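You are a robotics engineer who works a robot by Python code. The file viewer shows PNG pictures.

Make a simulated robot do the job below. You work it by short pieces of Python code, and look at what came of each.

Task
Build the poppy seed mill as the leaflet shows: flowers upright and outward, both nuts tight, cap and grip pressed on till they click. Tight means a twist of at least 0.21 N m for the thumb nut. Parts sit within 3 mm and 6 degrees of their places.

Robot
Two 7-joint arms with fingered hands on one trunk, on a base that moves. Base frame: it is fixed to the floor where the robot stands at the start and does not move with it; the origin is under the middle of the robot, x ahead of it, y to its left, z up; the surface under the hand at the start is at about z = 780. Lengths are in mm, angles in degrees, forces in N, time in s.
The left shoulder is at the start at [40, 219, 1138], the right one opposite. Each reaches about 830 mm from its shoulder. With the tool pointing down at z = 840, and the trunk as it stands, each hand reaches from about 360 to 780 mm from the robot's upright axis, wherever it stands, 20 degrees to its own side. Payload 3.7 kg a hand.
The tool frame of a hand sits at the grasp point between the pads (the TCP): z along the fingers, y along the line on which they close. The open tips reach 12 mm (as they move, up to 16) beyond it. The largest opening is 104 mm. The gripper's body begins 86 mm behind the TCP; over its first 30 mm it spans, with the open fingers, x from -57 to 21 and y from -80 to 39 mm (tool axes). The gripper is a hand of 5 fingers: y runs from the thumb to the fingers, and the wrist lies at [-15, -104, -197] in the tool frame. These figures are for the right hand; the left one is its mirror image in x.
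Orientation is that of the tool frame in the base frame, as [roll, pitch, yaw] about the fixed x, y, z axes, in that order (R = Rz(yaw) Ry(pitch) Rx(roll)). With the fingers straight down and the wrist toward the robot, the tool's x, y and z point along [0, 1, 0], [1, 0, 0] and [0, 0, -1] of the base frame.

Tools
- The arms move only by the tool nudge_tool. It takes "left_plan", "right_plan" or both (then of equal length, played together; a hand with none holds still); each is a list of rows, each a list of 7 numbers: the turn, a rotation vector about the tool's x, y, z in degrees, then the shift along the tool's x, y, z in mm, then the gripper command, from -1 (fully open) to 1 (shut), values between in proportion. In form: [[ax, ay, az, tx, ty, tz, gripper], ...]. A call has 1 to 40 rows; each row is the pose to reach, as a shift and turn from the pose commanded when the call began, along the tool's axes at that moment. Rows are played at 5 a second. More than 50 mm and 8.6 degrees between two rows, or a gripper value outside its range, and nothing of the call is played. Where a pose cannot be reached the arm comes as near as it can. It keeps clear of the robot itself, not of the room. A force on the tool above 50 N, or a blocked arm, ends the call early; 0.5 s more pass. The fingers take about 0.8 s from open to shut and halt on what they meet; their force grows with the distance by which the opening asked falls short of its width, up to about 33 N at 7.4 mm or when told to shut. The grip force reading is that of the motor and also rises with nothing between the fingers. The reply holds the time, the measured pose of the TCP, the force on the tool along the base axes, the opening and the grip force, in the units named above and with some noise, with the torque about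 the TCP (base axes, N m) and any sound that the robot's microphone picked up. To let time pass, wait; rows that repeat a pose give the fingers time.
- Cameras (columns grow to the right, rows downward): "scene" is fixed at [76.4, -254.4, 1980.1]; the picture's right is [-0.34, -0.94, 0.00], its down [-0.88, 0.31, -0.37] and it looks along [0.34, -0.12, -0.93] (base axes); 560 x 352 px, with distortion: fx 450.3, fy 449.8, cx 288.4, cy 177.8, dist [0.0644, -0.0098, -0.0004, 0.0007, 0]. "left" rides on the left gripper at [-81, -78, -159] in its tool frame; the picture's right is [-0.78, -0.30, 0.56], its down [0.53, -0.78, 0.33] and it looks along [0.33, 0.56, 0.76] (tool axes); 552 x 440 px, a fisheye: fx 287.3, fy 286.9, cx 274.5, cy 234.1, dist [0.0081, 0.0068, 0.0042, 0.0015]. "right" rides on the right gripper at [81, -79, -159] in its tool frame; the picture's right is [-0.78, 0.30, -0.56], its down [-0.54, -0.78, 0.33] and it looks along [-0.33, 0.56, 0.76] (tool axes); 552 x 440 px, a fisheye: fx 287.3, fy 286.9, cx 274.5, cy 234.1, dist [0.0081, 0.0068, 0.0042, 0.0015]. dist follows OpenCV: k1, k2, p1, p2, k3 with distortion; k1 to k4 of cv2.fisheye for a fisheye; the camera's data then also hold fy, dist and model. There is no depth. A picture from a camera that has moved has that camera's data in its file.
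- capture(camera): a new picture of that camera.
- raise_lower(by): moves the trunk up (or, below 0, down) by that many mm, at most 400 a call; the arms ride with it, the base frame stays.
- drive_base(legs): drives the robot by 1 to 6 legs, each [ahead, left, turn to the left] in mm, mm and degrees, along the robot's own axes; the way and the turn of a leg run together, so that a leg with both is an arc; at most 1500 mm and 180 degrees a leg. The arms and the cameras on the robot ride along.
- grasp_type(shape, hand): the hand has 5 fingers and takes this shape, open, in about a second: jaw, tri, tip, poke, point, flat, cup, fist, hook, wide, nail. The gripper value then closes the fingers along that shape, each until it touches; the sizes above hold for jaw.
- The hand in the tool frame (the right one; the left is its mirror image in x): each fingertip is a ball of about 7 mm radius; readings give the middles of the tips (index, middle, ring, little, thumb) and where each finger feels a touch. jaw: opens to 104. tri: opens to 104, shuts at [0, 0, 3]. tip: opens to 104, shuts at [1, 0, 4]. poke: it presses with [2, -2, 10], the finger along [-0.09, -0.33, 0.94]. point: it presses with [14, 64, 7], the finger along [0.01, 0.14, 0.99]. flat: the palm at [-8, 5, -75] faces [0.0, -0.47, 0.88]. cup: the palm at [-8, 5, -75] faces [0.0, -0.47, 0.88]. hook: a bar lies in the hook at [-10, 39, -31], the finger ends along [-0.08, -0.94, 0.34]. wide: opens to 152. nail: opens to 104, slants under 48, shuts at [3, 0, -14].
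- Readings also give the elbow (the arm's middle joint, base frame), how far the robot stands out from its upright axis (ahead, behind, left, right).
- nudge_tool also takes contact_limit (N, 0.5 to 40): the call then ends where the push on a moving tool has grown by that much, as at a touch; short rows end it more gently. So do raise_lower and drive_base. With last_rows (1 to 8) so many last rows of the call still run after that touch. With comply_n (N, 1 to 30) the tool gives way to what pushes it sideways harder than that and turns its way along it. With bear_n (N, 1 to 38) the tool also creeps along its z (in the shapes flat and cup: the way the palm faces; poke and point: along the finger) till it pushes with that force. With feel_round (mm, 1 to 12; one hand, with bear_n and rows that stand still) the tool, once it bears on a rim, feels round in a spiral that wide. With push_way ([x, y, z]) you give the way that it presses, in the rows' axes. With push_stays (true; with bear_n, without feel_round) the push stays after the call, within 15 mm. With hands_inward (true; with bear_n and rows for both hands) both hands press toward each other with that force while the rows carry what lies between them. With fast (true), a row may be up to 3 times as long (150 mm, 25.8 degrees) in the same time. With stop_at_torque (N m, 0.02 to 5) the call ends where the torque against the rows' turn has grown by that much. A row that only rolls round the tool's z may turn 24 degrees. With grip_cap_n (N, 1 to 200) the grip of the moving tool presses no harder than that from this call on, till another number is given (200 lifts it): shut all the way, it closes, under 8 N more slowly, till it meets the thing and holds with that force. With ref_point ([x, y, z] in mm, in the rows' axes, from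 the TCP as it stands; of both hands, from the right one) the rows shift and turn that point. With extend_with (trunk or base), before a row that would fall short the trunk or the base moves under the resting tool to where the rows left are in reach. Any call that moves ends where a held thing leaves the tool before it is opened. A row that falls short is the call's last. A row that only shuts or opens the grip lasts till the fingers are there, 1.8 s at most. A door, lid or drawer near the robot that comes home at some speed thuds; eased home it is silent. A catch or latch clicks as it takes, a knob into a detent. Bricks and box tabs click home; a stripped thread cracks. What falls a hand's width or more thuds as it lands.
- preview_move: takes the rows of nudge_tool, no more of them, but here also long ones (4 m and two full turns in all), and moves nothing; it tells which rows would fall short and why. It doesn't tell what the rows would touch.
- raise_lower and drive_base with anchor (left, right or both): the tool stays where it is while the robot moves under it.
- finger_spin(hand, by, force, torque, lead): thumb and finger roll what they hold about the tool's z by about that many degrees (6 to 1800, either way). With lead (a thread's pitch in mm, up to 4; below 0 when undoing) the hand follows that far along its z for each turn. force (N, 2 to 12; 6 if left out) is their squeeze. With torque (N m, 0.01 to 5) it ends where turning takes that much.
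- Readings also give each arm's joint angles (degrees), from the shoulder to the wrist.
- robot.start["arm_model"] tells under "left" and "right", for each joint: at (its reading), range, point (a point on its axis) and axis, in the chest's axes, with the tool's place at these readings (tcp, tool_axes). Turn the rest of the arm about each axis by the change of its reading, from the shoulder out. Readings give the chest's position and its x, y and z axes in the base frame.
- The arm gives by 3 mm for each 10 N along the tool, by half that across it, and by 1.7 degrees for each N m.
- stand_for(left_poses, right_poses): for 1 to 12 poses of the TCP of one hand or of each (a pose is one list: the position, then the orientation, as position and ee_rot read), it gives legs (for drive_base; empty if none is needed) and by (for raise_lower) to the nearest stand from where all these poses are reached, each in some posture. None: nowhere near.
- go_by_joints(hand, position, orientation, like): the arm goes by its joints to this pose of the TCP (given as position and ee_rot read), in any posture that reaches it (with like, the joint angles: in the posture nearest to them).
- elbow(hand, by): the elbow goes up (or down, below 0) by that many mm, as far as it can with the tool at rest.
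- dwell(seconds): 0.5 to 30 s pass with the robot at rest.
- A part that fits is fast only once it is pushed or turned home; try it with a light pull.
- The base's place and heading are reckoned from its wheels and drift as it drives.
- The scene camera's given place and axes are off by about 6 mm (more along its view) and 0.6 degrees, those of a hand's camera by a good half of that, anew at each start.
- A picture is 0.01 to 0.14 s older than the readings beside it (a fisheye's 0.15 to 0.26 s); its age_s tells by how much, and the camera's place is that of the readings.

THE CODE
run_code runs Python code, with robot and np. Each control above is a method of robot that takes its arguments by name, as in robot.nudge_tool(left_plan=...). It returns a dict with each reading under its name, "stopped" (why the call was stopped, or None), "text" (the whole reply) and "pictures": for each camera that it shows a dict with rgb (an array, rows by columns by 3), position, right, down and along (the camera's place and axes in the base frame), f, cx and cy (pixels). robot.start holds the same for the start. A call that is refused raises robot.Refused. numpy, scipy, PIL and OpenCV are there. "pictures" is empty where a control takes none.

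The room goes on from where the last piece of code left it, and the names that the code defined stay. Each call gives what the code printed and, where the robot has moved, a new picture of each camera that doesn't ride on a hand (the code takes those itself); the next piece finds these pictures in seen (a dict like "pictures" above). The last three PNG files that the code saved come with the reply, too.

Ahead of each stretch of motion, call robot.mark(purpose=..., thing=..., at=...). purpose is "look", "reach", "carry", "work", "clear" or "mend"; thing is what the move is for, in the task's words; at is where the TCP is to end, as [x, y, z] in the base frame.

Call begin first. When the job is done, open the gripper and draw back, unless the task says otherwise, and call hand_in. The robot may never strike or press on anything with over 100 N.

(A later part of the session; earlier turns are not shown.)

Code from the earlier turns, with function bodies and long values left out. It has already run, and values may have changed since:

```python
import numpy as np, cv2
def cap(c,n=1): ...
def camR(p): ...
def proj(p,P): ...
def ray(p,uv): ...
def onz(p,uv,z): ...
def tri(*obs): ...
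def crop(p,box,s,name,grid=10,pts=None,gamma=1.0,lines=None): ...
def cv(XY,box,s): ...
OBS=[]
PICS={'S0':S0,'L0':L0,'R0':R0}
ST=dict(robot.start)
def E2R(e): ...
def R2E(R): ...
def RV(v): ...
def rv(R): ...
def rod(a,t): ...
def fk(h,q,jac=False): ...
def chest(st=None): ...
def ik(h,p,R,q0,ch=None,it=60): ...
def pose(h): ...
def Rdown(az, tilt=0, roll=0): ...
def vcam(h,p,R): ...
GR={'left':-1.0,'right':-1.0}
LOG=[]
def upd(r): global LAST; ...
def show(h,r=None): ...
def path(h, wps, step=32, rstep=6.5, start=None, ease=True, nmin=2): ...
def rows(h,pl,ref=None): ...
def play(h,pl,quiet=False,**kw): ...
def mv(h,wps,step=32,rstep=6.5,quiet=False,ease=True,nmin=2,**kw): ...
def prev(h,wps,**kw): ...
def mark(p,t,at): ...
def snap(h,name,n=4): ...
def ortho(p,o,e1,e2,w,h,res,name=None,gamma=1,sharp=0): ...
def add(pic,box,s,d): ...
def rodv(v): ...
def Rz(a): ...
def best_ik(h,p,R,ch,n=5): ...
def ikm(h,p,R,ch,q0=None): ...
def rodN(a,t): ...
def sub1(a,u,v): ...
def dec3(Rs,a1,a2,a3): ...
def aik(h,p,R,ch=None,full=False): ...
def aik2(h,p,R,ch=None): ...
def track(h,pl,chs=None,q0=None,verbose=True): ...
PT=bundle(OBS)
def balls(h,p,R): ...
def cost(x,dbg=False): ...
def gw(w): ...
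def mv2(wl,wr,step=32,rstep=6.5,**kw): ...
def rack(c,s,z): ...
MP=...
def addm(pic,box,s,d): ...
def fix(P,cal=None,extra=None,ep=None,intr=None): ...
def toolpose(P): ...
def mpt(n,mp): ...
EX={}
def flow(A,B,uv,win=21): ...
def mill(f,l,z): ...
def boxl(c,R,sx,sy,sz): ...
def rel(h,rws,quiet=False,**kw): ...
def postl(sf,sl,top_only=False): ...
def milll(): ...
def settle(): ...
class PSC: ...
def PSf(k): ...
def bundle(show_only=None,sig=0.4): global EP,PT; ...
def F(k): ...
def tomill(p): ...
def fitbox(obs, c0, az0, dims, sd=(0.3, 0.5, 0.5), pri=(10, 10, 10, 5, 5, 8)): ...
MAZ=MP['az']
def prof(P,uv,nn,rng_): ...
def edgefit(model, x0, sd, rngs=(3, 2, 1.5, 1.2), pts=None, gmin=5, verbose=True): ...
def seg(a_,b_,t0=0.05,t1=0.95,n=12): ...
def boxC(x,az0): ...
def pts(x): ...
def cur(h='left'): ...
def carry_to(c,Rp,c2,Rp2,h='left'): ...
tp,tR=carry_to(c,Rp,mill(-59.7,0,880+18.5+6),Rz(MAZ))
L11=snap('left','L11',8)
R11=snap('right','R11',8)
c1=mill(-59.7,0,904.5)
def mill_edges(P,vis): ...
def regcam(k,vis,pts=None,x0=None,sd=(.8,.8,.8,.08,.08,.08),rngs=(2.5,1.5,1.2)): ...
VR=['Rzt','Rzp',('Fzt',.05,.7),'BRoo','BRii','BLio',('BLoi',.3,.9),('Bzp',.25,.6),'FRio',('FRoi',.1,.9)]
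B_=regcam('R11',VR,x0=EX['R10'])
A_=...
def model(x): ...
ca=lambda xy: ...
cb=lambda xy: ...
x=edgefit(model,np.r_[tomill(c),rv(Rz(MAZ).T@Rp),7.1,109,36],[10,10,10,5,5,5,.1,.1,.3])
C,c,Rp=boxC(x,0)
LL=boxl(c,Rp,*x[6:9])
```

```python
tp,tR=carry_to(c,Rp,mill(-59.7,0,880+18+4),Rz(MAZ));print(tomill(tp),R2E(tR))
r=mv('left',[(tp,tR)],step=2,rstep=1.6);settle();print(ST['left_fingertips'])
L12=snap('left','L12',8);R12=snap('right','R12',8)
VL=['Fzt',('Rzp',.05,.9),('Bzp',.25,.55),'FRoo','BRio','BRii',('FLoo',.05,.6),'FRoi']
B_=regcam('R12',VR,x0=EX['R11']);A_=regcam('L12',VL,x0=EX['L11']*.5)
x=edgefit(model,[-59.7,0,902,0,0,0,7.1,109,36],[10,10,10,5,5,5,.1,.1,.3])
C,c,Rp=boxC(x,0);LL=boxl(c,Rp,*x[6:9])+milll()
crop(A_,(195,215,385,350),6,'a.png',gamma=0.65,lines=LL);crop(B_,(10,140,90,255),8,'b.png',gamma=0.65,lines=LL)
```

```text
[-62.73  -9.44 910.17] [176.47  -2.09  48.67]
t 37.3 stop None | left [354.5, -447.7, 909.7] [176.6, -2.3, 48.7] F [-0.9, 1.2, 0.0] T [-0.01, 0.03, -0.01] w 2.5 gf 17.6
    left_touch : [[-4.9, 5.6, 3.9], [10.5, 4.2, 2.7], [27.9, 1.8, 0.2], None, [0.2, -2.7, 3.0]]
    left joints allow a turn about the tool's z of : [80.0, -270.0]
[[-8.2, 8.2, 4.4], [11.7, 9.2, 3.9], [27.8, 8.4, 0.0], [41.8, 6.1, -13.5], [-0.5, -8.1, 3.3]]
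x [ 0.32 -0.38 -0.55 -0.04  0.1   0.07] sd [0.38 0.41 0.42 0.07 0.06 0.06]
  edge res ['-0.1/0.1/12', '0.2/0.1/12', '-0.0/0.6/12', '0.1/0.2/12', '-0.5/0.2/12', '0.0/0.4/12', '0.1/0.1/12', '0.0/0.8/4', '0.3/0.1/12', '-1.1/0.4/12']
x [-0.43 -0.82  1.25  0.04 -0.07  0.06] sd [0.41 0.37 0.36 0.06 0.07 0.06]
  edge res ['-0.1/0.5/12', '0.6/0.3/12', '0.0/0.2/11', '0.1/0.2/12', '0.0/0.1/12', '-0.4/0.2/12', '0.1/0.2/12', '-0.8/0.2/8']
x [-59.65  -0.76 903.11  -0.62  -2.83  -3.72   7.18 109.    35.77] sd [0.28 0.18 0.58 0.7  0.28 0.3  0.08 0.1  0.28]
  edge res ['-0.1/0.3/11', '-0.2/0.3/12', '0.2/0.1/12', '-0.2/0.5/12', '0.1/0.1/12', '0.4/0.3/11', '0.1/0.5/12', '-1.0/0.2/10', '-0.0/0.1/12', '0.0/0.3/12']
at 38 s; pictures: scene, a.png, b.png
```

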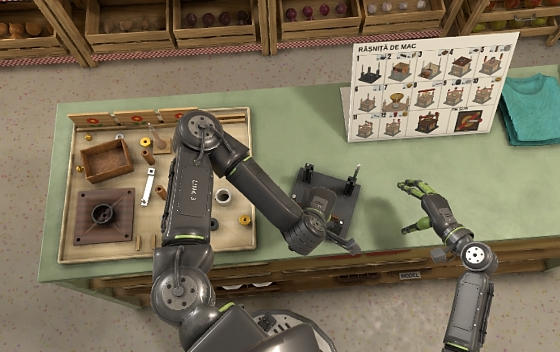

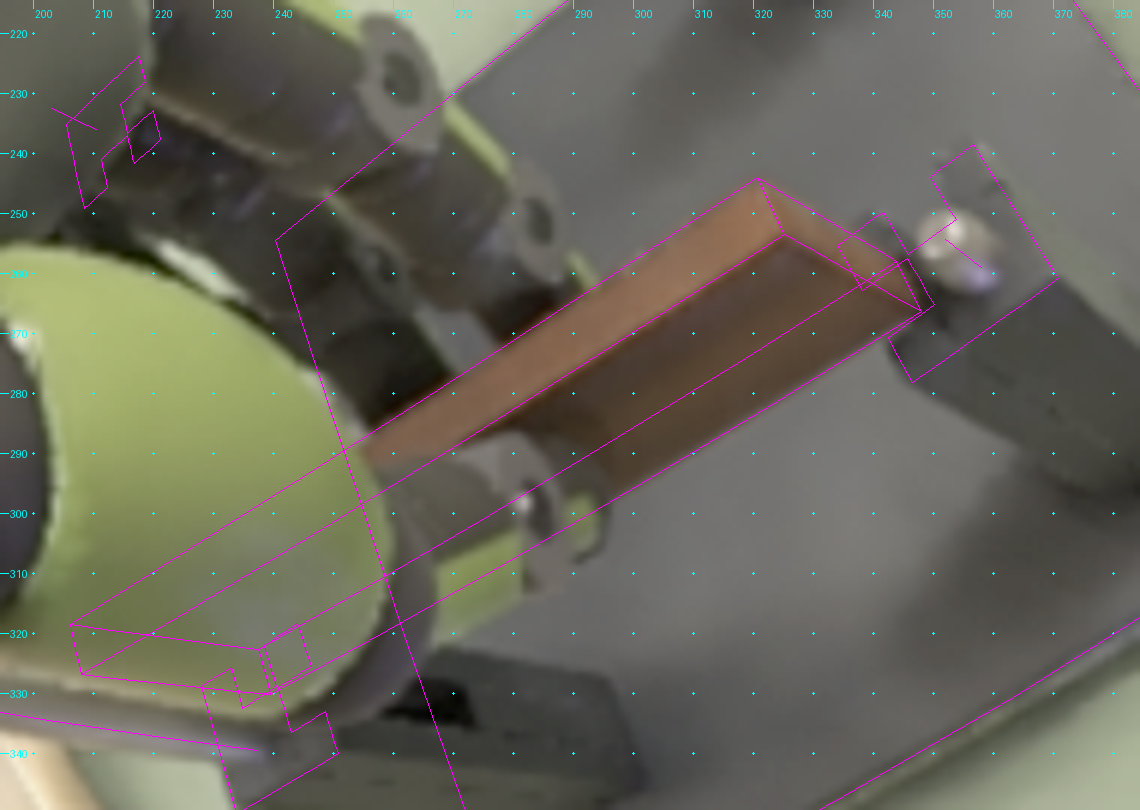

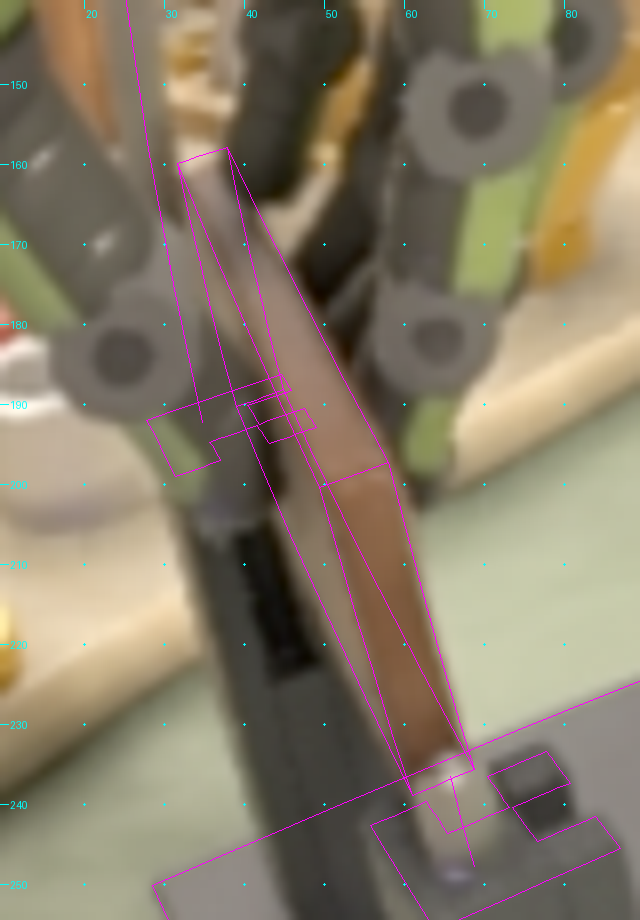

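```python
xs=x.copy()
for i in range(3):
    r=settle();print(r['t'],r['left_fingertips'],r['left_grip_width'],r['left_gripper_force'])
    La=snap('left','La',4);Ra=snap('right','Ra',4)
    print(flow(L12,La,[(322,250),(345,262),(284,251),(282,298),(352,254)],15).round(1).tolist())
```

```text
38.3 [[-8.2, 8.2, 4.4], [11.7, 9.2, 3.9], [27.8, 8.4, 0.0], [41.8, 6.1, -13.5], [-0.5, -8.1, 3.3]] 1.9 17.8
[[-1.7000000476837158, -3.299999952316284], [-0.699999988079071, -0.30000001192092896], [-2.5999999046325684, 0.0], [-0.6000000238418579, -0.30000001192092896], [-0.20000000298023224, 0.10000000149011612]]
38.8 [[-6.0, 8.6, 4.0], [11.7, 9.2, 3.9], [27.8, 8.4, 0.0], [41.8, 6.1, -13.5], [1.1, -7.7, 3.0]] 2.6 18.0
[[-1.899999976158142, -3.4000000953674316], [-0.699999988079071, -0.4000000059604645], [-3.200000047683716, 0.20000000298023224], [-0.699999988079071, -0.30000001192092896], [0.0, 0.20000000298023224]]
39.4 [[-6.0, 8.6, 4.0], [11.7, 9.2, 3.9], [27.8, 8.4, 0.0], [41.8, 6.1, -13.5], [1.1, -7.7, 3.0]] 2.6 17.9
[[-3.5999999046325684, -3.4000000953674316], [-1.0, -0.5], [-5.0, 0.699999988079071], [-1.2000000476837158, 0.0], [0.0, 0.10000000149011612]]
at 39 s; pictures: scene
```

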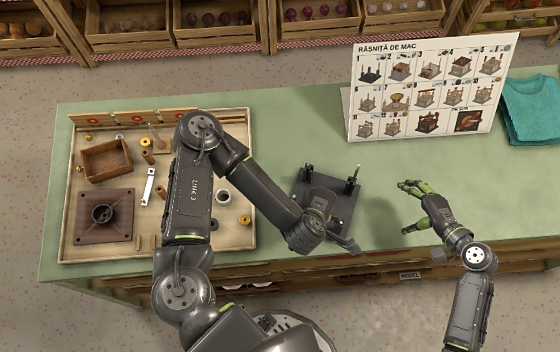

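```python
r=rel('left',[[0,0,0,0,0,0,1]]*3,grip_cap_n=8)
np.set_printoptions(precision=2, suppress=True, linewidth=160)
for i in range(3):
    r=settle();print(r['t'],r['left_fingertips'],r['left_grip_width'],r['left_gripper_force'])
    La=snap('left','La',4)
    print(flow(L12,La,[(322,250),(345,262),(284,251),(282,298),(352,254)],15).ravel())
```

```text
t 40.4 stop None | left [354.5, -447.7, 909.8] [176.7, -2.2, 48.6] F [0.2, -0.7, -0.4] T [0.0, 0.04, -0.02] w 2.6 gf 8.5
    left_mean force : [0.11, -0.06, 0.1]
    left_touch : [[-6.2, 3.6, 4.8], [11.6, 4.0, 3.7], [26.7, 3.7, 0.1], None, [1.1, -4.0, 3.3]]
    right_mean force : [0.06, -0.08, 0.05]
    left joints allow a turn about the tool's z of : [80.0, -270.0]
40.9 [[-6.6, 8.7, 4.1], [11.2, 10.5, 3.4], [26.8, 7.9, 0.1], [41.6, 8.5, -13.3], [1.8, -9.5, 3.4]] 1.5 8.3
[-2.02 -1.07 -0.87 -0.3  -4.05  0.78 -0.56  1.05 -0.14  0.12]
41.4 [[-6.6, 8.7, 4.1], [11.2, 10.5, 3.4], [26.8, 7.9, 0.1], [41.6, 8.5, -13.3], [-0.3, -10.4, 3.4]] 2.1 7.9
[-1.69 -1.36 -0.86 -0.36 -4.02  1.04 -0.38  0.91 -0.1   0.14]
41.9 [[-6.6, 8.7, 4.1], [11.2, 10.5, 3.4], [26.8, 7.9, 0.1], [41.6, 8.5, -13.3], [-0.3, -10.4, 3.4]] 2.1 7.9
[-1.69 -1.4  -0.91 -0.36 -4.01  1.05 -0.38  0.9  -0.04  0.2 ]
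at 42 s; pictures: scene
```

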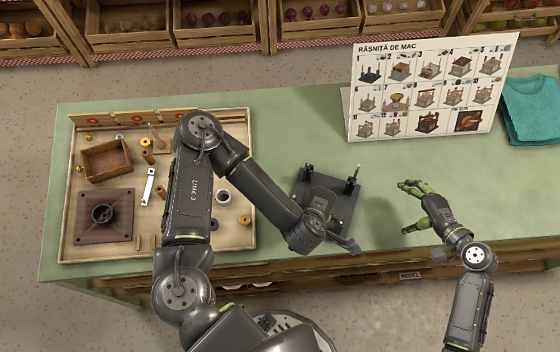

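```python
def meas_lin(n,x0):
    global A_,B_
    snap('left','L'+n,8);snap('right','R'+n,8)
    B_=regcam('R'+n,VR,x0=EX['R12']);A_=regcam('L'+n,VL,x0=EX['L12']*.5)
    x=edgefit(model,x0,[10,10,10,5,5,5,.1,.1,.3]);C,c,Rp=boxC(x,0)
    print('bottom ends',tomill(C(0,-1,-1)),tomill(C(0,1,-1)));return x,c,Rp
x,c,Rp=meas_lin('13',[-59.7,-.5,903,0,-2,-2.5,7.1,109,36])
tp,tR=carry_to(c,Rp,mill(-59.7,0,880+18+3),Rz(MAZ));print(tomill(tp),R2E(tR))
r=mv('left',[(tp,tR)],step=2,rstep=1.6);settle();print(ST['left_fingertips'])
x,c,Rp=meas_lin('14',[-59.7,0,901,0,0,0,7.1,109,36])
LL=boxl(c,Rp,*x[6:9])+milll()
crop(A_,(195,215,385,350),6,'a.png',gamma=0.65,lines=LL);crop(B_,(10,140,90,255),8,'b.png',gamma=0.65,lines=LL)
```

```text
x [ 0.29 -0.4  -0.56 -0.05  0.11  0.07] sd [0.38 0.41 0.42 0.07 0.06 0.06]
  edge res ['-0.1/0.1/12', '0.1/0.1/12', '0.2/0.5/12', '0.1/0.2/12', '-0.5/0.1/12', '0.0/0.4/12', '0.1/0.1/12', '0.0/0.8/4', '0.3/0.1/12', '-1.2/0.1/12']
x [-0.37 -0.83  1.16  0.04 -0.06  0.08] sd [0.41 0.37 0.36 0.06 0.07 0.06]
  edge res ['-0.0/0.5/12', '0.6/0.2/12', '-0.0/0.2/11', '0.2/0.2/12', '0.0/0.1/12', '-0.4/0.2/12', '0.0/0.2/12', '-0.7/0.2/8']
x [-60.03   0.51 903.41  -0.24  -4.02  -1.02   7.19 109.    35.78] sd [0.35 0.18 0.67 0.76 0.29 0.36 0.08 0.1  0.28]
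  edge res ['-0.1/0.3/12', '-0.3/0.3/12', '0.2/0.1/12', '-0.1/0.4/12', '0.1/0.2/12', '0.1/0.4/12', '0.5/0.5/12', '-0.9/0.3/10', '-0.2/0.1/12', '0.4/0.4/12']
bottom ends [-59.75 -54.07 885.76] [-57.8   54.91 885.37]
[-60.82 -10.27 907.44] [-179.27   -2.22   49.46]
t 43.2 stop None | left [354.6, -449.1, 906.9] [-179.6, -2.3, 49.4] F [0.0, -0.1, -1.0] T [-0.03, 0.0, 0.03] w 2.1 gf 8.1
    left_touch : [[-7.0, 5.1, 3.6], [11.2, 2.0, 3.6], [26.2, 1.5, -0.5], None, [0.5, -4.3, 3.1]]
    left joints allow a turn about the tool's z of : [70.0, -270.0]
[[-6.6, 8.7, 4.1], [11.2, 10.5, 3.4], [26.8, 7.9, 0.1], [41.6, 8.5, -13.3], [-0.3, -10.4, 3.4]]
x [ 0.41 -0.43 -1.   -0.04  0.12  0.08] sd [0.39 0.41 0.43 0.07 0.06 0.06]
  edge res ['-0.1/0.1/12', '0.1/0.1/12', '0.5/0.7/12', '0.2/0.2/12', '-0.5/0.1/12', '-0.0/0.4/12', '0.1/0.1/12', '-0.1/0.8/4', '0.2/0.1/12', '-0.8/0.9/8']
x [-0.11 -1.68  0.84  0.05 -0.07  0.04] sd [0.41 0.36 0.35 0.06 0.07 0.06]
  edge res ['0.1/0.3/12', '0.6/0.3/12', '-0.1/0.4/11', '0.2/0.2/12', '0.1/0.2/12', '-0.5/0.2/12', '0.1/0.1/12', '-0.8/0.3/11']
x [-60.7   -0.34 901.92   0.48  -0.74   0.34   7.13 109.    35.93] sd [0.41 0.18 0.83 0.82 0.3  0.42 0.08 0.1  0.29]
  edge res ['-0.0/0.3/12', '-0.1/0.3/12', '0.1/0.1/12', '-0.1/0.3/12', '0.1/0.2/12', '0.0/0.4/12', '0.1/0.4/12', '-0.8/0.7/10', '-0.2/0.2/12', '0.2/0.5/11']
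bottom ends [-60.14 -54.68 883.5 ] [-60.8   54.31 884.42]
at 44 s; pictures: scene, a.png, b.png
```

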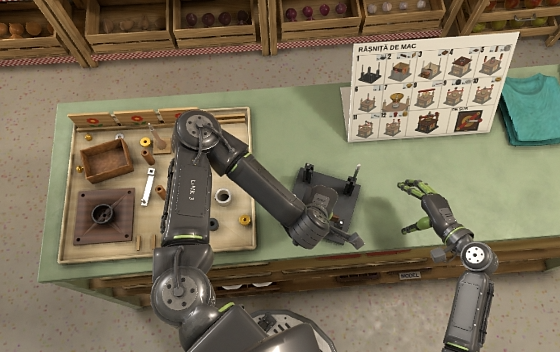

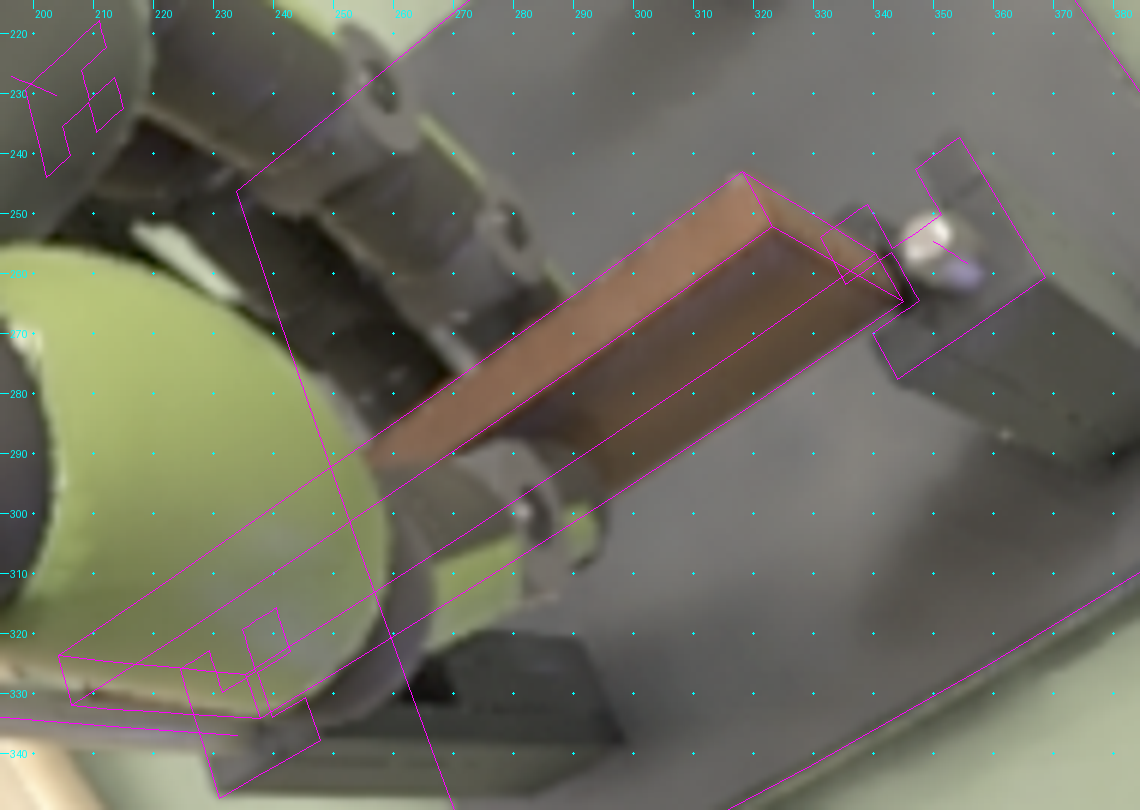

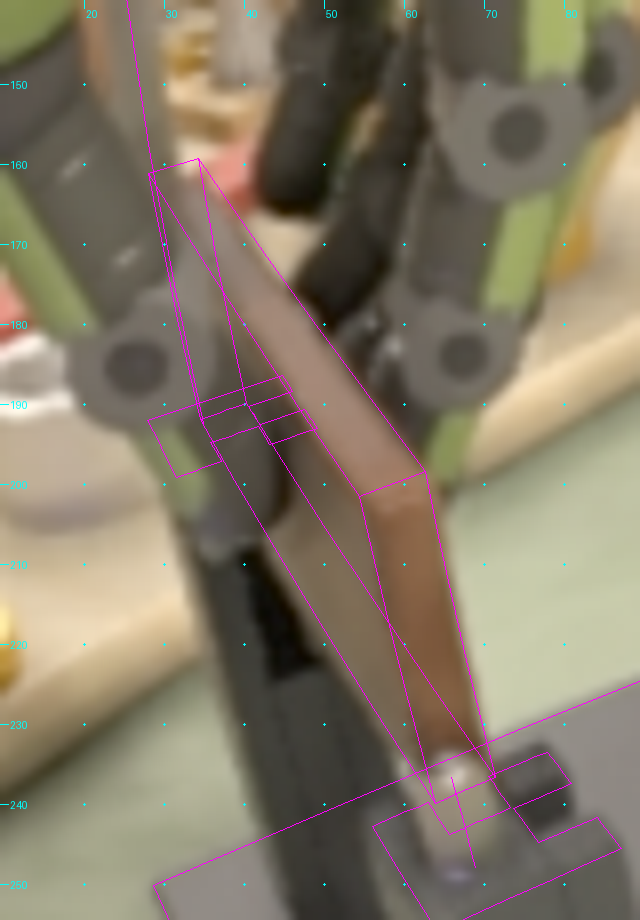

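```python
def relb(h,steps,g=None,frame='mill',quiet=False,**kw):
    # steps: shifts (and optional turns, rotation vectors) in mill or base axes, from the commanded pose
    p,R=pose(h);A=R.T@(Rz(MP['az']) if frame=='mill' else np.eye(3));out=[]
    for s in steps:
        s=list(s);t=A@np.array(s[:3],float);w=A@np.array(s[3:6],float) if len(s)>=6 else np.zeros(3)
        out.append([*w,*t,s[6] if len(s)>6 else (GR[h] if g is None else g)])
    return rel(h,out,quiet,**kw)
def zs(sh,z0,z1,st): return [[sh[0],sh[1],z] for z in np.linspace(z0,z1,int(np.ceil(abs(z1-z0)/st))+1)[1:]]
r=relb('left',[[0.7,0.2,-1]]+zs([.7,.2],-1,-9,2)+zs([.7,.2],-9,-44,5),contact_limit=4);print(tomill(pose('left')[0]),r['text'].split('\n')[0])
```

```text
t 46.8 stop stopped in row 12 (left hand): the force on the tool changed by as much as was asked; the commanded pose now lies on the row's line, as far along as the tool got | left [356.1, -449.2, 870.4] [-179.4, -2.2, 49.5] F [-0.3, 0.4, -0.9] T [0.02, -0.01, -0.03] w 1.0 gf 8.4
    left_touch : [[-6.4, 3.1, 3.1], [10.4, 1.3, 3.4], [27.0, 2.6, -0.1], None, [0.9, -4.6, 4.0]]
    left joints allow a turn about the tool's z of : [80.0, -280.0]
    stopped in row 12 (left hand) : the force on the tool changed by as much as was asked; the commanded pose now lies on the row's line, as far along as the tool got
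[-59.6   -9.91 870.4 ] t: 46.8
at 47 s; pictures: scene
```

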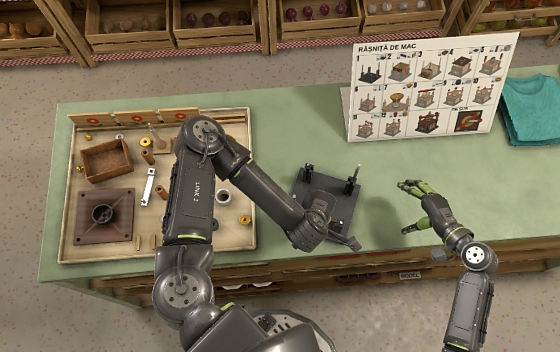

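```python
snap('left','L15',6);snap('right','R15',6)
LL=boxl(mill(-59.7,0,862),Rz(MAZ),7,109,36)
crop(fix(PICS['L15']),(195,215,385,350),5,'a.png',gamma=0.65,lines=LL);crop(fix(PICS['R15'],extra=EX['R14']),(10,160,110,290),7,'b.png',gamma=0.65)
```

```text
at 47 s; pictures: a.png, b.png
```

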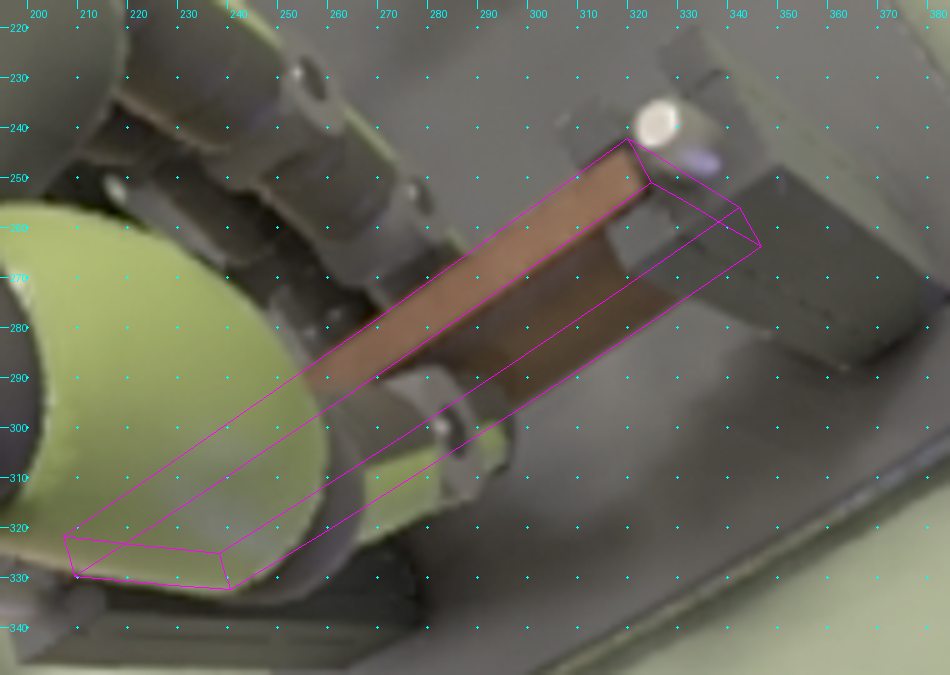

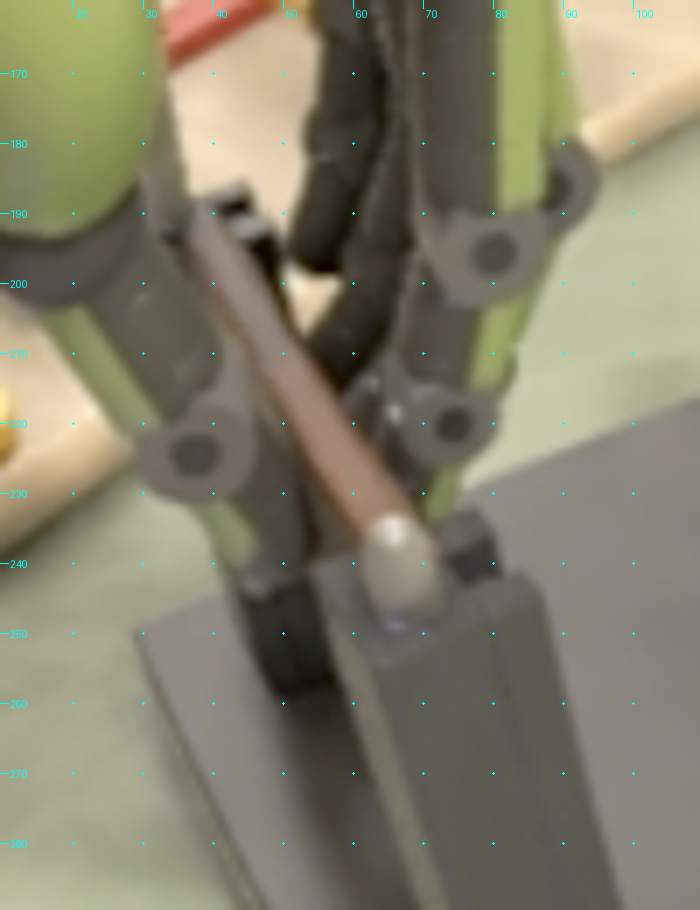

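```python
wall={w:(PT[w+'L']+PT[w+'R'])/2 for w in('w1','w2','w3')};print(wall)
d=PT['w1L']-PT['w3R'];RAZ=np.degrees(np.arctan2(d[1],d[0]))-90;print(RAZ)
p,R=pose('left')
mark('clear','front rail',p+[0,0,40])
r=rel('left',[[0,0,0,0,0,0,gw(18)],[0,0,0,0,0,0,gw(26)]],quiet=True)
pre=rack(wall['w3'],-8,900)
wl=[(mill(-60,-10,920),Rdown(MAZ-2)),(mill(-45,-10,1005),Rdown(MAZ)),([520,-350,1020],Rdown(-28)),([740,-205,965],Rdown(RAZ)),(pre,Rdown(RAZ),gw(30))]
prev('left',wl)
mark('reach','flower wall',pre)
r=mv('left',wl,step=40);settle()
snap('left','L16',6);snap('right','R16',8)
LL=boxl(wall['w3']-[0,0,42],Rz(RAZ),7,109,84)
crop(F('L16'),(170,200,420,400),5,'a.png',gamma=0.8,lines=LL);crop(F('R16'),(10,160,110,290),7,'b.png',gamma=0.65)
```

```text
{'w1': array([855.63,  56.38, 869.13]), 'w2': array([822.86, -63.07, 870.3 ]), 'w3': array([ 790.14, -182.82,  869.56])}
-15.072487795183406
26 every row is in reach
left fingertips at the last pose, as now bent (base frame): [[805.0, -202.0, 895.0], [810.0, -185.0, 895.0], [815.0, -169.0, 899.0], [820.0, -156.0, 912.0], [767.0, -185.0, 896.0]]
t 53.2 stop None | left [787.4, -190.1, 899.0] [179.8, 0.2, 74.7] F [0.2, 0.0, -0.6] T [0.0, -0.05, 0.0] w 27.7 gf 0.1
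    left joints allow a turn about the tool's z of : [20.0, -110.0]
at 54 s; pictures: scene, a.png, b.png
```

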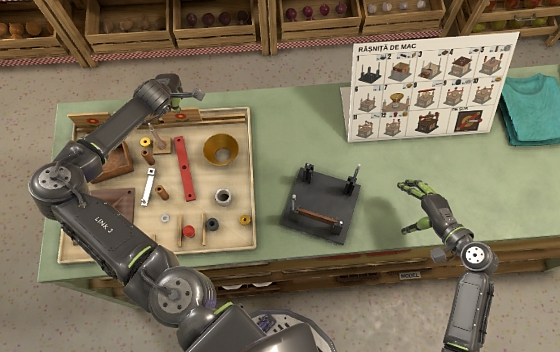

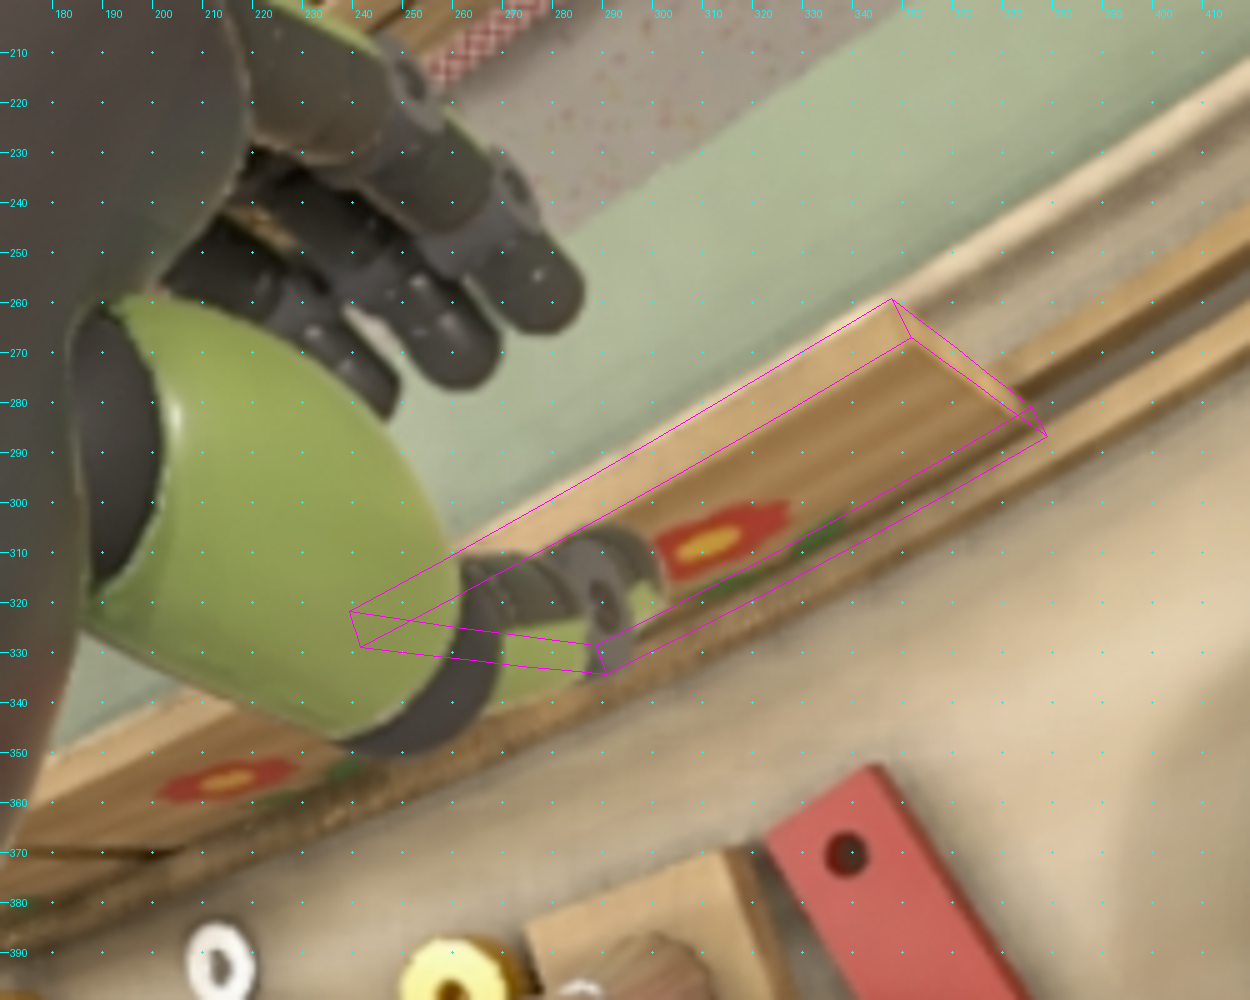

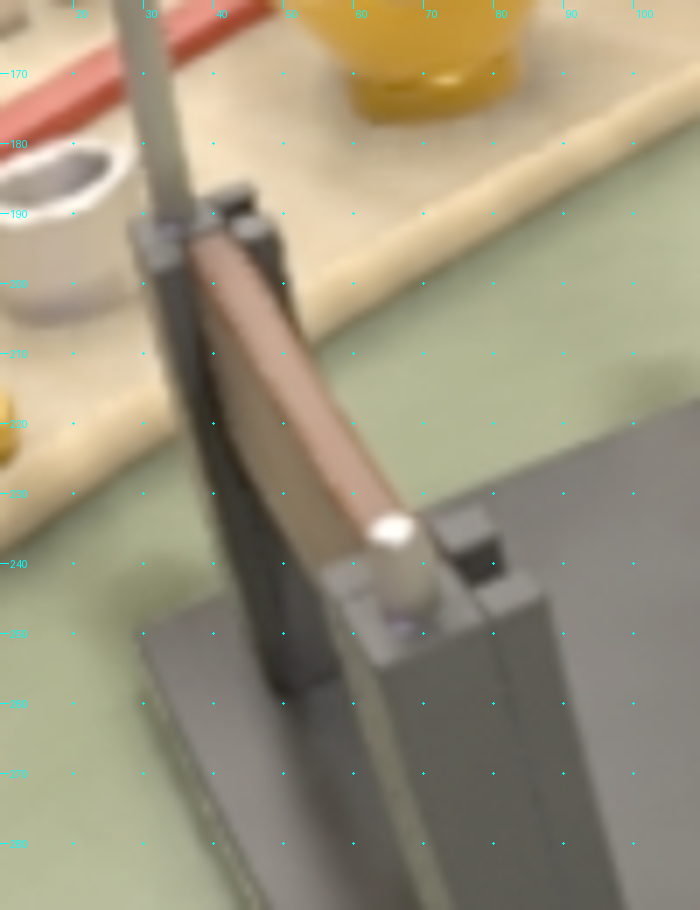

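```python
g0=rack(wall['w3'],-8,860.5)+Rz(RAZ)@[0.3,0,0]
mark('reach','flower wall',g0)
pl=path('left',[(g0,Rdown(RAZ),gw(24))],step=12);pl+=[(g0,Rdown(RAZ),1)]*2
r=play('left',pl,grip_cap_n=8);print(r['left_fingertips'])
hovL=mill(-8,80,972)
wl=[(g0+[0,0,35],Rdown(RAZ)),(g0+[-40,-10,100],Rdown(RAZ-8)),([600,-300,990],Rdown(-70)),(mill(4,100,980),Rdown(MAZ-90)),(mill(-4,76,968),Rdown(MAZ-90))]
pv=prev('left',wl);track('left',path('left',wl));
mg,Q,el=aik('left',mill(-8,60,960),Rdown(MAZ-90),full=True)
for nm,m_ in(('q7<0,q6>0',(Q[:,6]<0)&(Q[:,5]>0)),('q6<0',Q[:,5]<0),('q7>0',(Q[:,6]>0)&(Q[:,5]>0))):
    i=np.where(m_,mg,-999).argmax();print(nm,mg[i],Q[i].round(),el[i].round())
```

```text
t 56.3 stop None | left [787.5, -192.0, 861.1] [-179.6, -0.4, 75.1] F [0.5, 1.0, 0.2] T [0.0, 0.0, -0.08] w 3.3 gf 7.9
    left_mean force : [0.06, -0.13, 0.11]
    left_touch : [[-6.1, 0.9, 3.6], [11.1, 0.9, 4.0], [27.3, 1.0, 1.1], [42.9, 1.8, -10.2], [0.1, -7.2, 3.4]]
    right_mean force : [0.13, 0.09, 0.21]
    left joints allow a turn about the tool's z of : [10.0, -110.0]
[[-5.8, 7.3, 3.6], [10.7, 6.9, 4.0], [28.0, 8.0, 0.5], [43.7, 5.3, -11.5], [0.4, -12.2, 3.7]]
25 every row is in reach
left fingertips at the last pose, as now bent (base frame): [[445.0, -416.0, 964.0], [458.0, -427.0, 964.0], [471.0, -437.0, 968.0], [485.0, -444.0, 980.0], [461.0, -405.0, 965.0]]
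0 [  87.   97. -109.   82. -117.   40. -128.] 0.0 38
4 [  77.  105.  -88.   93. -112.   49. -138.] 0.0 34
8 [  68.  110.  -78.  106. -100.   45. -155.] 0.0 17
12 [  66.  107.  -73.  114.  -88.   45. -171.] 21.9 1
16 [  87.   97.  -88.  111.  -77.   54. -171.] 112.3 1
20 [  83.   86.  -84.  106.  -68.   59. -171.] 173.5 1
24 [  49.   75.  -46.  108.  -77.   67. -171.] 167.8 1
q7<0,q6>0 33.08016056999742 [ 49.  75. -49. 111. 102. -63. -36.] [ 528.  -60. 1138.]
q6<0 33.08016056999742 [ 49.  75. -49. 111. 102. -63. -36.] [ 528.  -60. 1138.]
q7>0 32.599284537114954 [ 104.   78. -112.  111.  -67.   50.  139.] [ 533.  -63. 1204.]
at 56 s; pictures: scene
```

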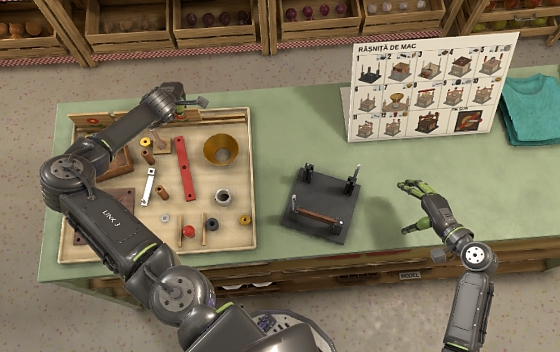

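```python
wl=[(g0+[0,0,35],Rdown(RAZ)),(g0+[-45,-20,105],Rdown(RAZ+10)),([610,-370,995],Rdown(55)),(mill(95,25,990),Rdown(MAZ+160)),(mill(74,9,970),Rdown(MAZ+180))]
pv=prev('left',wl);track('left',path('left',wl));prev('left',wl+[(mill(60,8,960),None),(mill(60,8,865),None)]);
```

```text
32 every row is in reach
left fingertips at the last pose, as now bent (base frame): [[472.0, -506.0, 966.0], [462.0, -519.0, 966.0], [452.0, -533.0, 970.0], [444.0, -546.0, 982.0], [484.0, -522.0, 967.0]]
0 [  87.   97. -109.   82. -117.   40. -128.] 0.0 38
5 [  77.  102.  -85.   99. -122.   63. -114.] 0.0 42
10 [  73.   87.  -73.  106. -127.   99.  -78.] 0.0 16
15 [ 103.   60. -108.   90. -103.  114.  -34.] 5.4 1
20 [ 104.   33. -121.   58.  -72.  114.   -7.] 1.4 1
25 [ 100.   22. -125.   36.  -51.  114.   13.] 10.2 1
30 [  96.   28. -113.   44.  -49.  110.   38.] 0.0 5
31 [  96.   30. -112.   46.  -49.  108.   43.] 0.0 7
36 every row is in reach
left fingertips at the last pose, as now bent (base frame): [[461.0, -499.0, 861.0], [450.0, -512.0, 861.0], [440.0, -526.0, 865.0], [432.0, -539.0, 877.0], [472.0, -515.0, 862.0]]
at 56 s; pictures: scene
```

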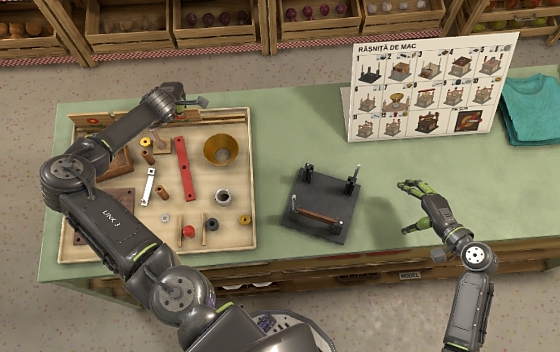

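```python
wl=[(g0+[0,0,35],Rdown(RAZ)),(g0+[-45,-25,95],Rdown(RAZ+10)),([600,-365,975],Rdown(50)),(mill(92,35,980),Rdown(MAZ+155)),(mill(73,9,968),Rdown(MAZ+180))]
print([aik2('left',p,R)[0] for p,R,g in path('left',wl)])
mark('carry','flower wall (back)',wl[-1][0])
r=mv('left',wl);settle();print(ST['left_fingertips'],ST['left_joint angles'])
snap('left','L17',8);snap('right','R17',8)
p,R=pose('left');c=p+R@[8,-2,33];LL=boxl(c,Rz(MAZ+180),7,109,84)+milll()
crop(F('L17'),(180,150,430,420),4,'a.png',gamma=0.7,lines=LL,grid=20);crop(F('R17'),(90,60,230,240),6,'b.png',gamma=0.65,lines=LL)
```

```text
[49, 48, 47, 46, 44, 44, 42, 40, 38, 37, 35, 30, 24, 19, 15, 13, 12, 11, 11, 11, 10, 12, 13, 11, 9, 7, 7, 7, 8, 9, 11, 12]
t 63.0 stop None | left [474.0, -514.7, 968.9] [179.8, -0.1, -127.8] F [0.2, 0.0, -1.1] T [-0.03, -0.02, -0.01] w 3.1 gf 8.1
    left_touch : [[-6.1, 3.8, 4.6], [9.4, 1.7, 3.6], [27.1, -1.6, 0.4], None, [-0.3, -5.9, 2.5]]
    left joints allow a turn about the tool's z of : [230.0, -110.0]
[[-5.5, 7.6, 3.7], [11.3, 5.5, 3.5], [28.3, 5.3, -0.1], [42.5, 3.7, -12.5], [-1.4, -11.0, 3.1]] [97.2, 31.0, -114.4, 48.4, -46.9, 106.9, 42.2]
at 64 s; pictures: scene, a.png, b.png
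```

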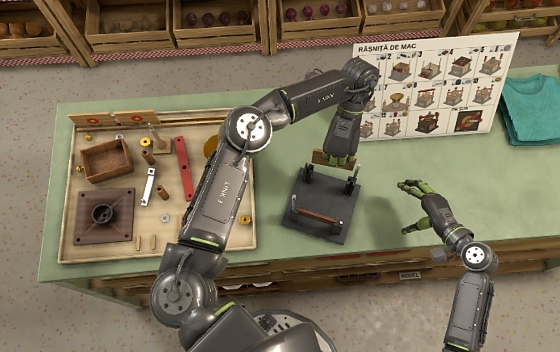

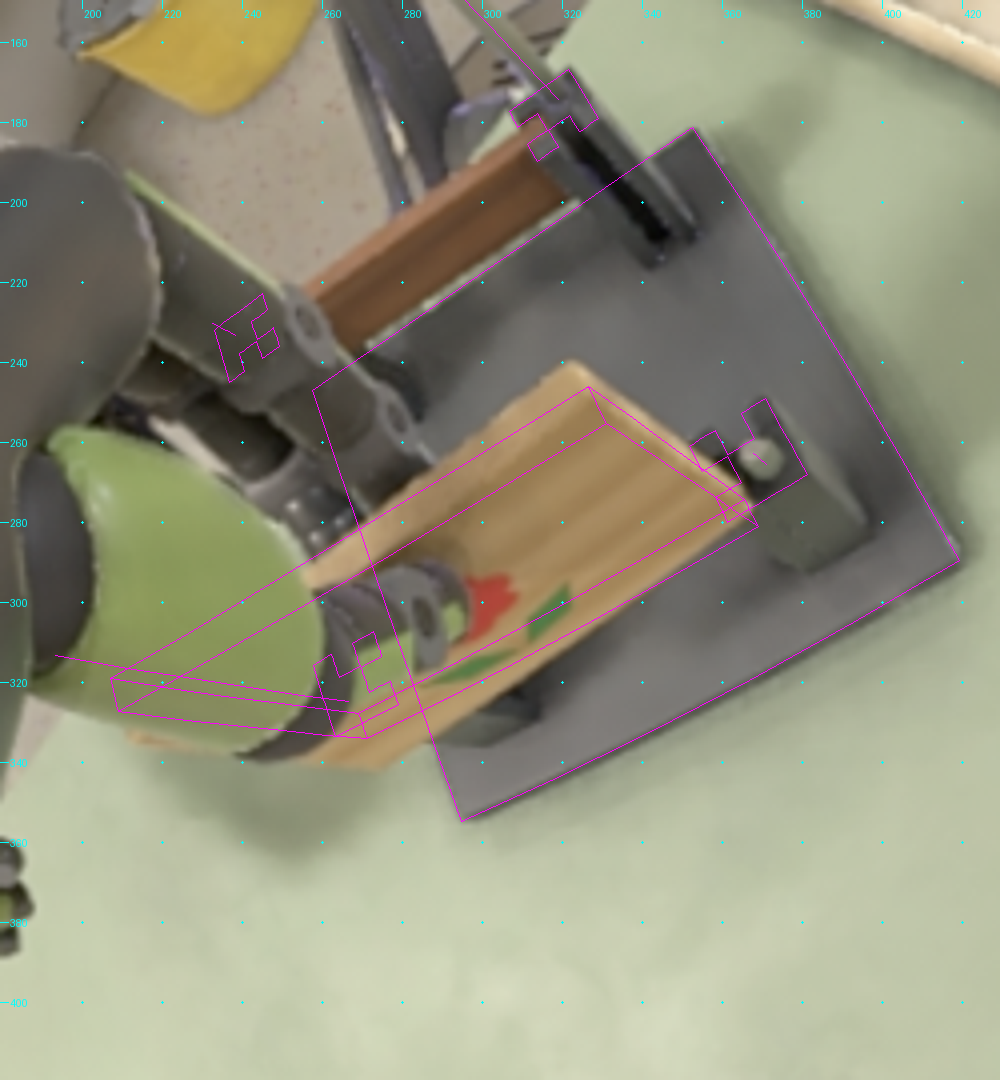

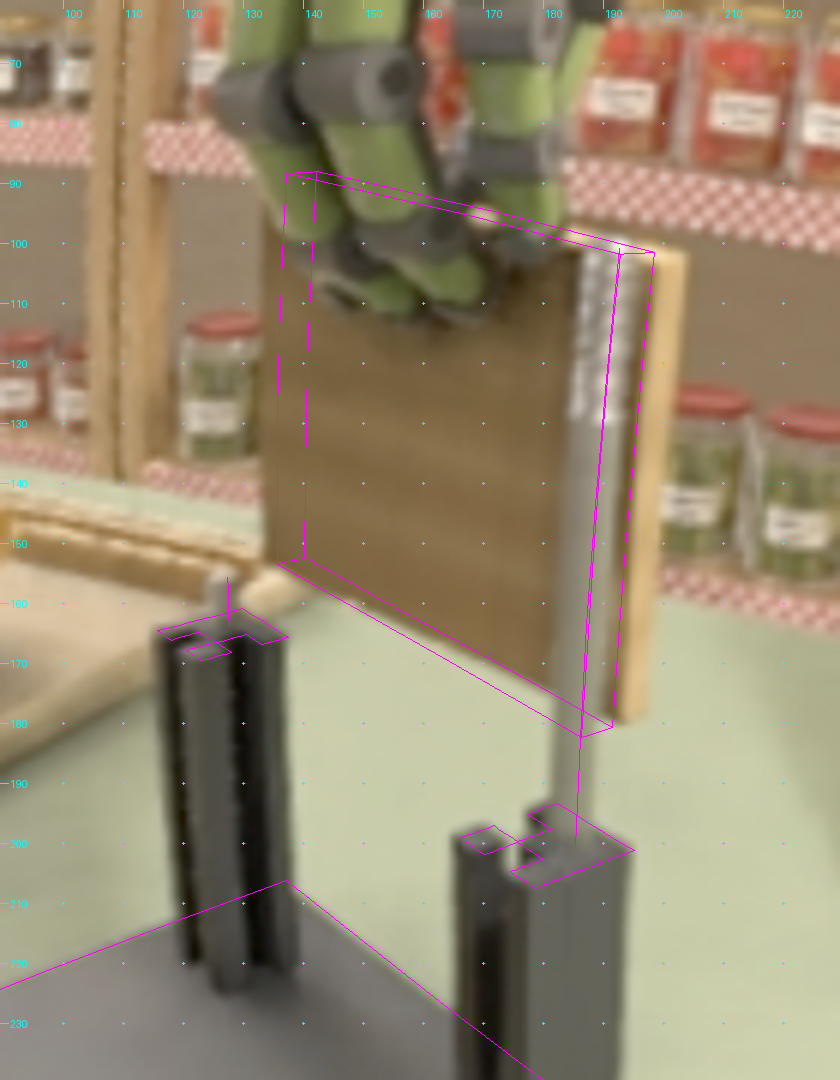

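```python
VR=['Rzt','Rzp',('Fzt',.05,.7),'BRoo','BRii','BLio',('BLoi',.3,.9),('Bzp',.25,.6),'FRio']
VLB=[('Bzt',.05,.95),('Lzp',.05,.9),'BLoo','FLio','FLii',('Fzp',.25,.55)]
B_=regcam('R17',VR,x0=EX['R14']);A_=regcam('L17',VLB,pts={'rr,rr,zn':cv((761,458),(180,150),4)})
ca=lambda xy:cv(xy,(180,150),4);cb=lambda xy:cv(xy,(90,60),6)
c,Rp,dims=fitbox([(A_,(1,-1,1),ca((572,359))),(A_,(-1,-1,-1),ca((755,512))),(A_,(-1,1,-1),ca((381,770))),(B_,(-1,1,1),cb((688,250))),(B_,(-1,1,-1),cb((646,716))),(B_,(1,1,-1),cb((616,724))),(B_,(1,-1,-1),cb((264,560)))],[75,0,936],180,[7.1,109,84],sd=(.2,2,2))
def modelB(x):
    C,_,_=boxC(x,180)
    return [(A_,seg(C(1,-1,1),C(1,1,1),.02,.3)),(A_,seg(C(-1,-1,1),C(-1,1,1),.02,.35)),(A_,seg(C(-1,-1,-1),C(-1,1,-1),.08,.95)),(A_,seg(C(1,-1,1),C(1,-1,-1),.1,.8)),(A_,seg(C(-1,1,1),C(-1,1,-1),.65,.95,6)),
      (B_,seg(C(1,-1,1),C(1,-1,-1),.2,.85)),(B_,seg(C(1,-1,-1),C(1,1,-1),.1,.75)),(B_,seg(C(-1,1,1),C(-1,1,-1))),(B_,seg(C(1,1,-1),C(-1,1,-1),.25,.75,4)),(B_,seg(C(1,1,1),C(-1,1,1),.25,.75,4))]
x=edgefit(modelB,np.r_[tomill(c),rv(Rz(MAZ+180).T@Rp),dims],[10,10,10,5,5,5,.2,2,2]);C,c,Rp=boxC(x,180)
LL=boxl(c,Rp,*x[6:9])
crop(A_,(195,225,395,355),5,'a.png',gamma=0.7,lines=LL);crop(B_,(110,80,220,210),6,'b.png',gamma=0.65,lines=LL)
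```

```text
x [ 0.37 -0.45 -1.28 -0.04  0.15  0.09] sd [0.41 0.42 0.47 0.07 0.06 0.07]
  edge res ['-0.1/0.1/12', '0.2/0.1/12', '-0.2/1.1/12', '0.2/0.2/12', '-0.5/0.1/12', '0.1/0.6/12', '0.1/0.1/12', '-0.1/0.9/4', '0.1/0.1/12']
x [-0.61  0.13  0.07 -0.   -0.01 -0.01] sd [0.47 0.44 0.51 0.06 0.07 0.07]
  edge res ['-0.0/0.2/12', '0.3/0.7/12', '0.3/0.5/11', '-0.0/0.3/12', '-0.3/0.5/10', '0.0/0.1/12']
centre [ 77.81   2.1  937.43] rot [-0.64  1.3   6.08] dims [  7.12 110.12  84.23] sd [0.2  0.19 0.25 0.17 0.27 0.24 0.18 0.39 0.44] res [-0.3  0.4  0.5 -0.2 -0.2  0.2 -0.3 -0.  -0.2 -0.4  0.2  0.2 -0.4  0.3]
x [ 77.9    2.16 937.71  -0.7    1.     6.24   7.31 110.45  84.6 ] sd [0.15 0.2  0.24 0.21 0.22 0.22 0.14 0.38 0.5 ]
  edge res ['0.3/0.3/12', '-0.3/0.5/12', '-0.0/0.2/12', '-0.0/0.2/12', '-0.2/0.2/6', '0.0/0.6/12', '-0.0/0.1/12', '-0.0/0.3/12', '0.7/0.1/4', '0.2/0.3/4']
at 64 s; pictures: a.png, b.png
```

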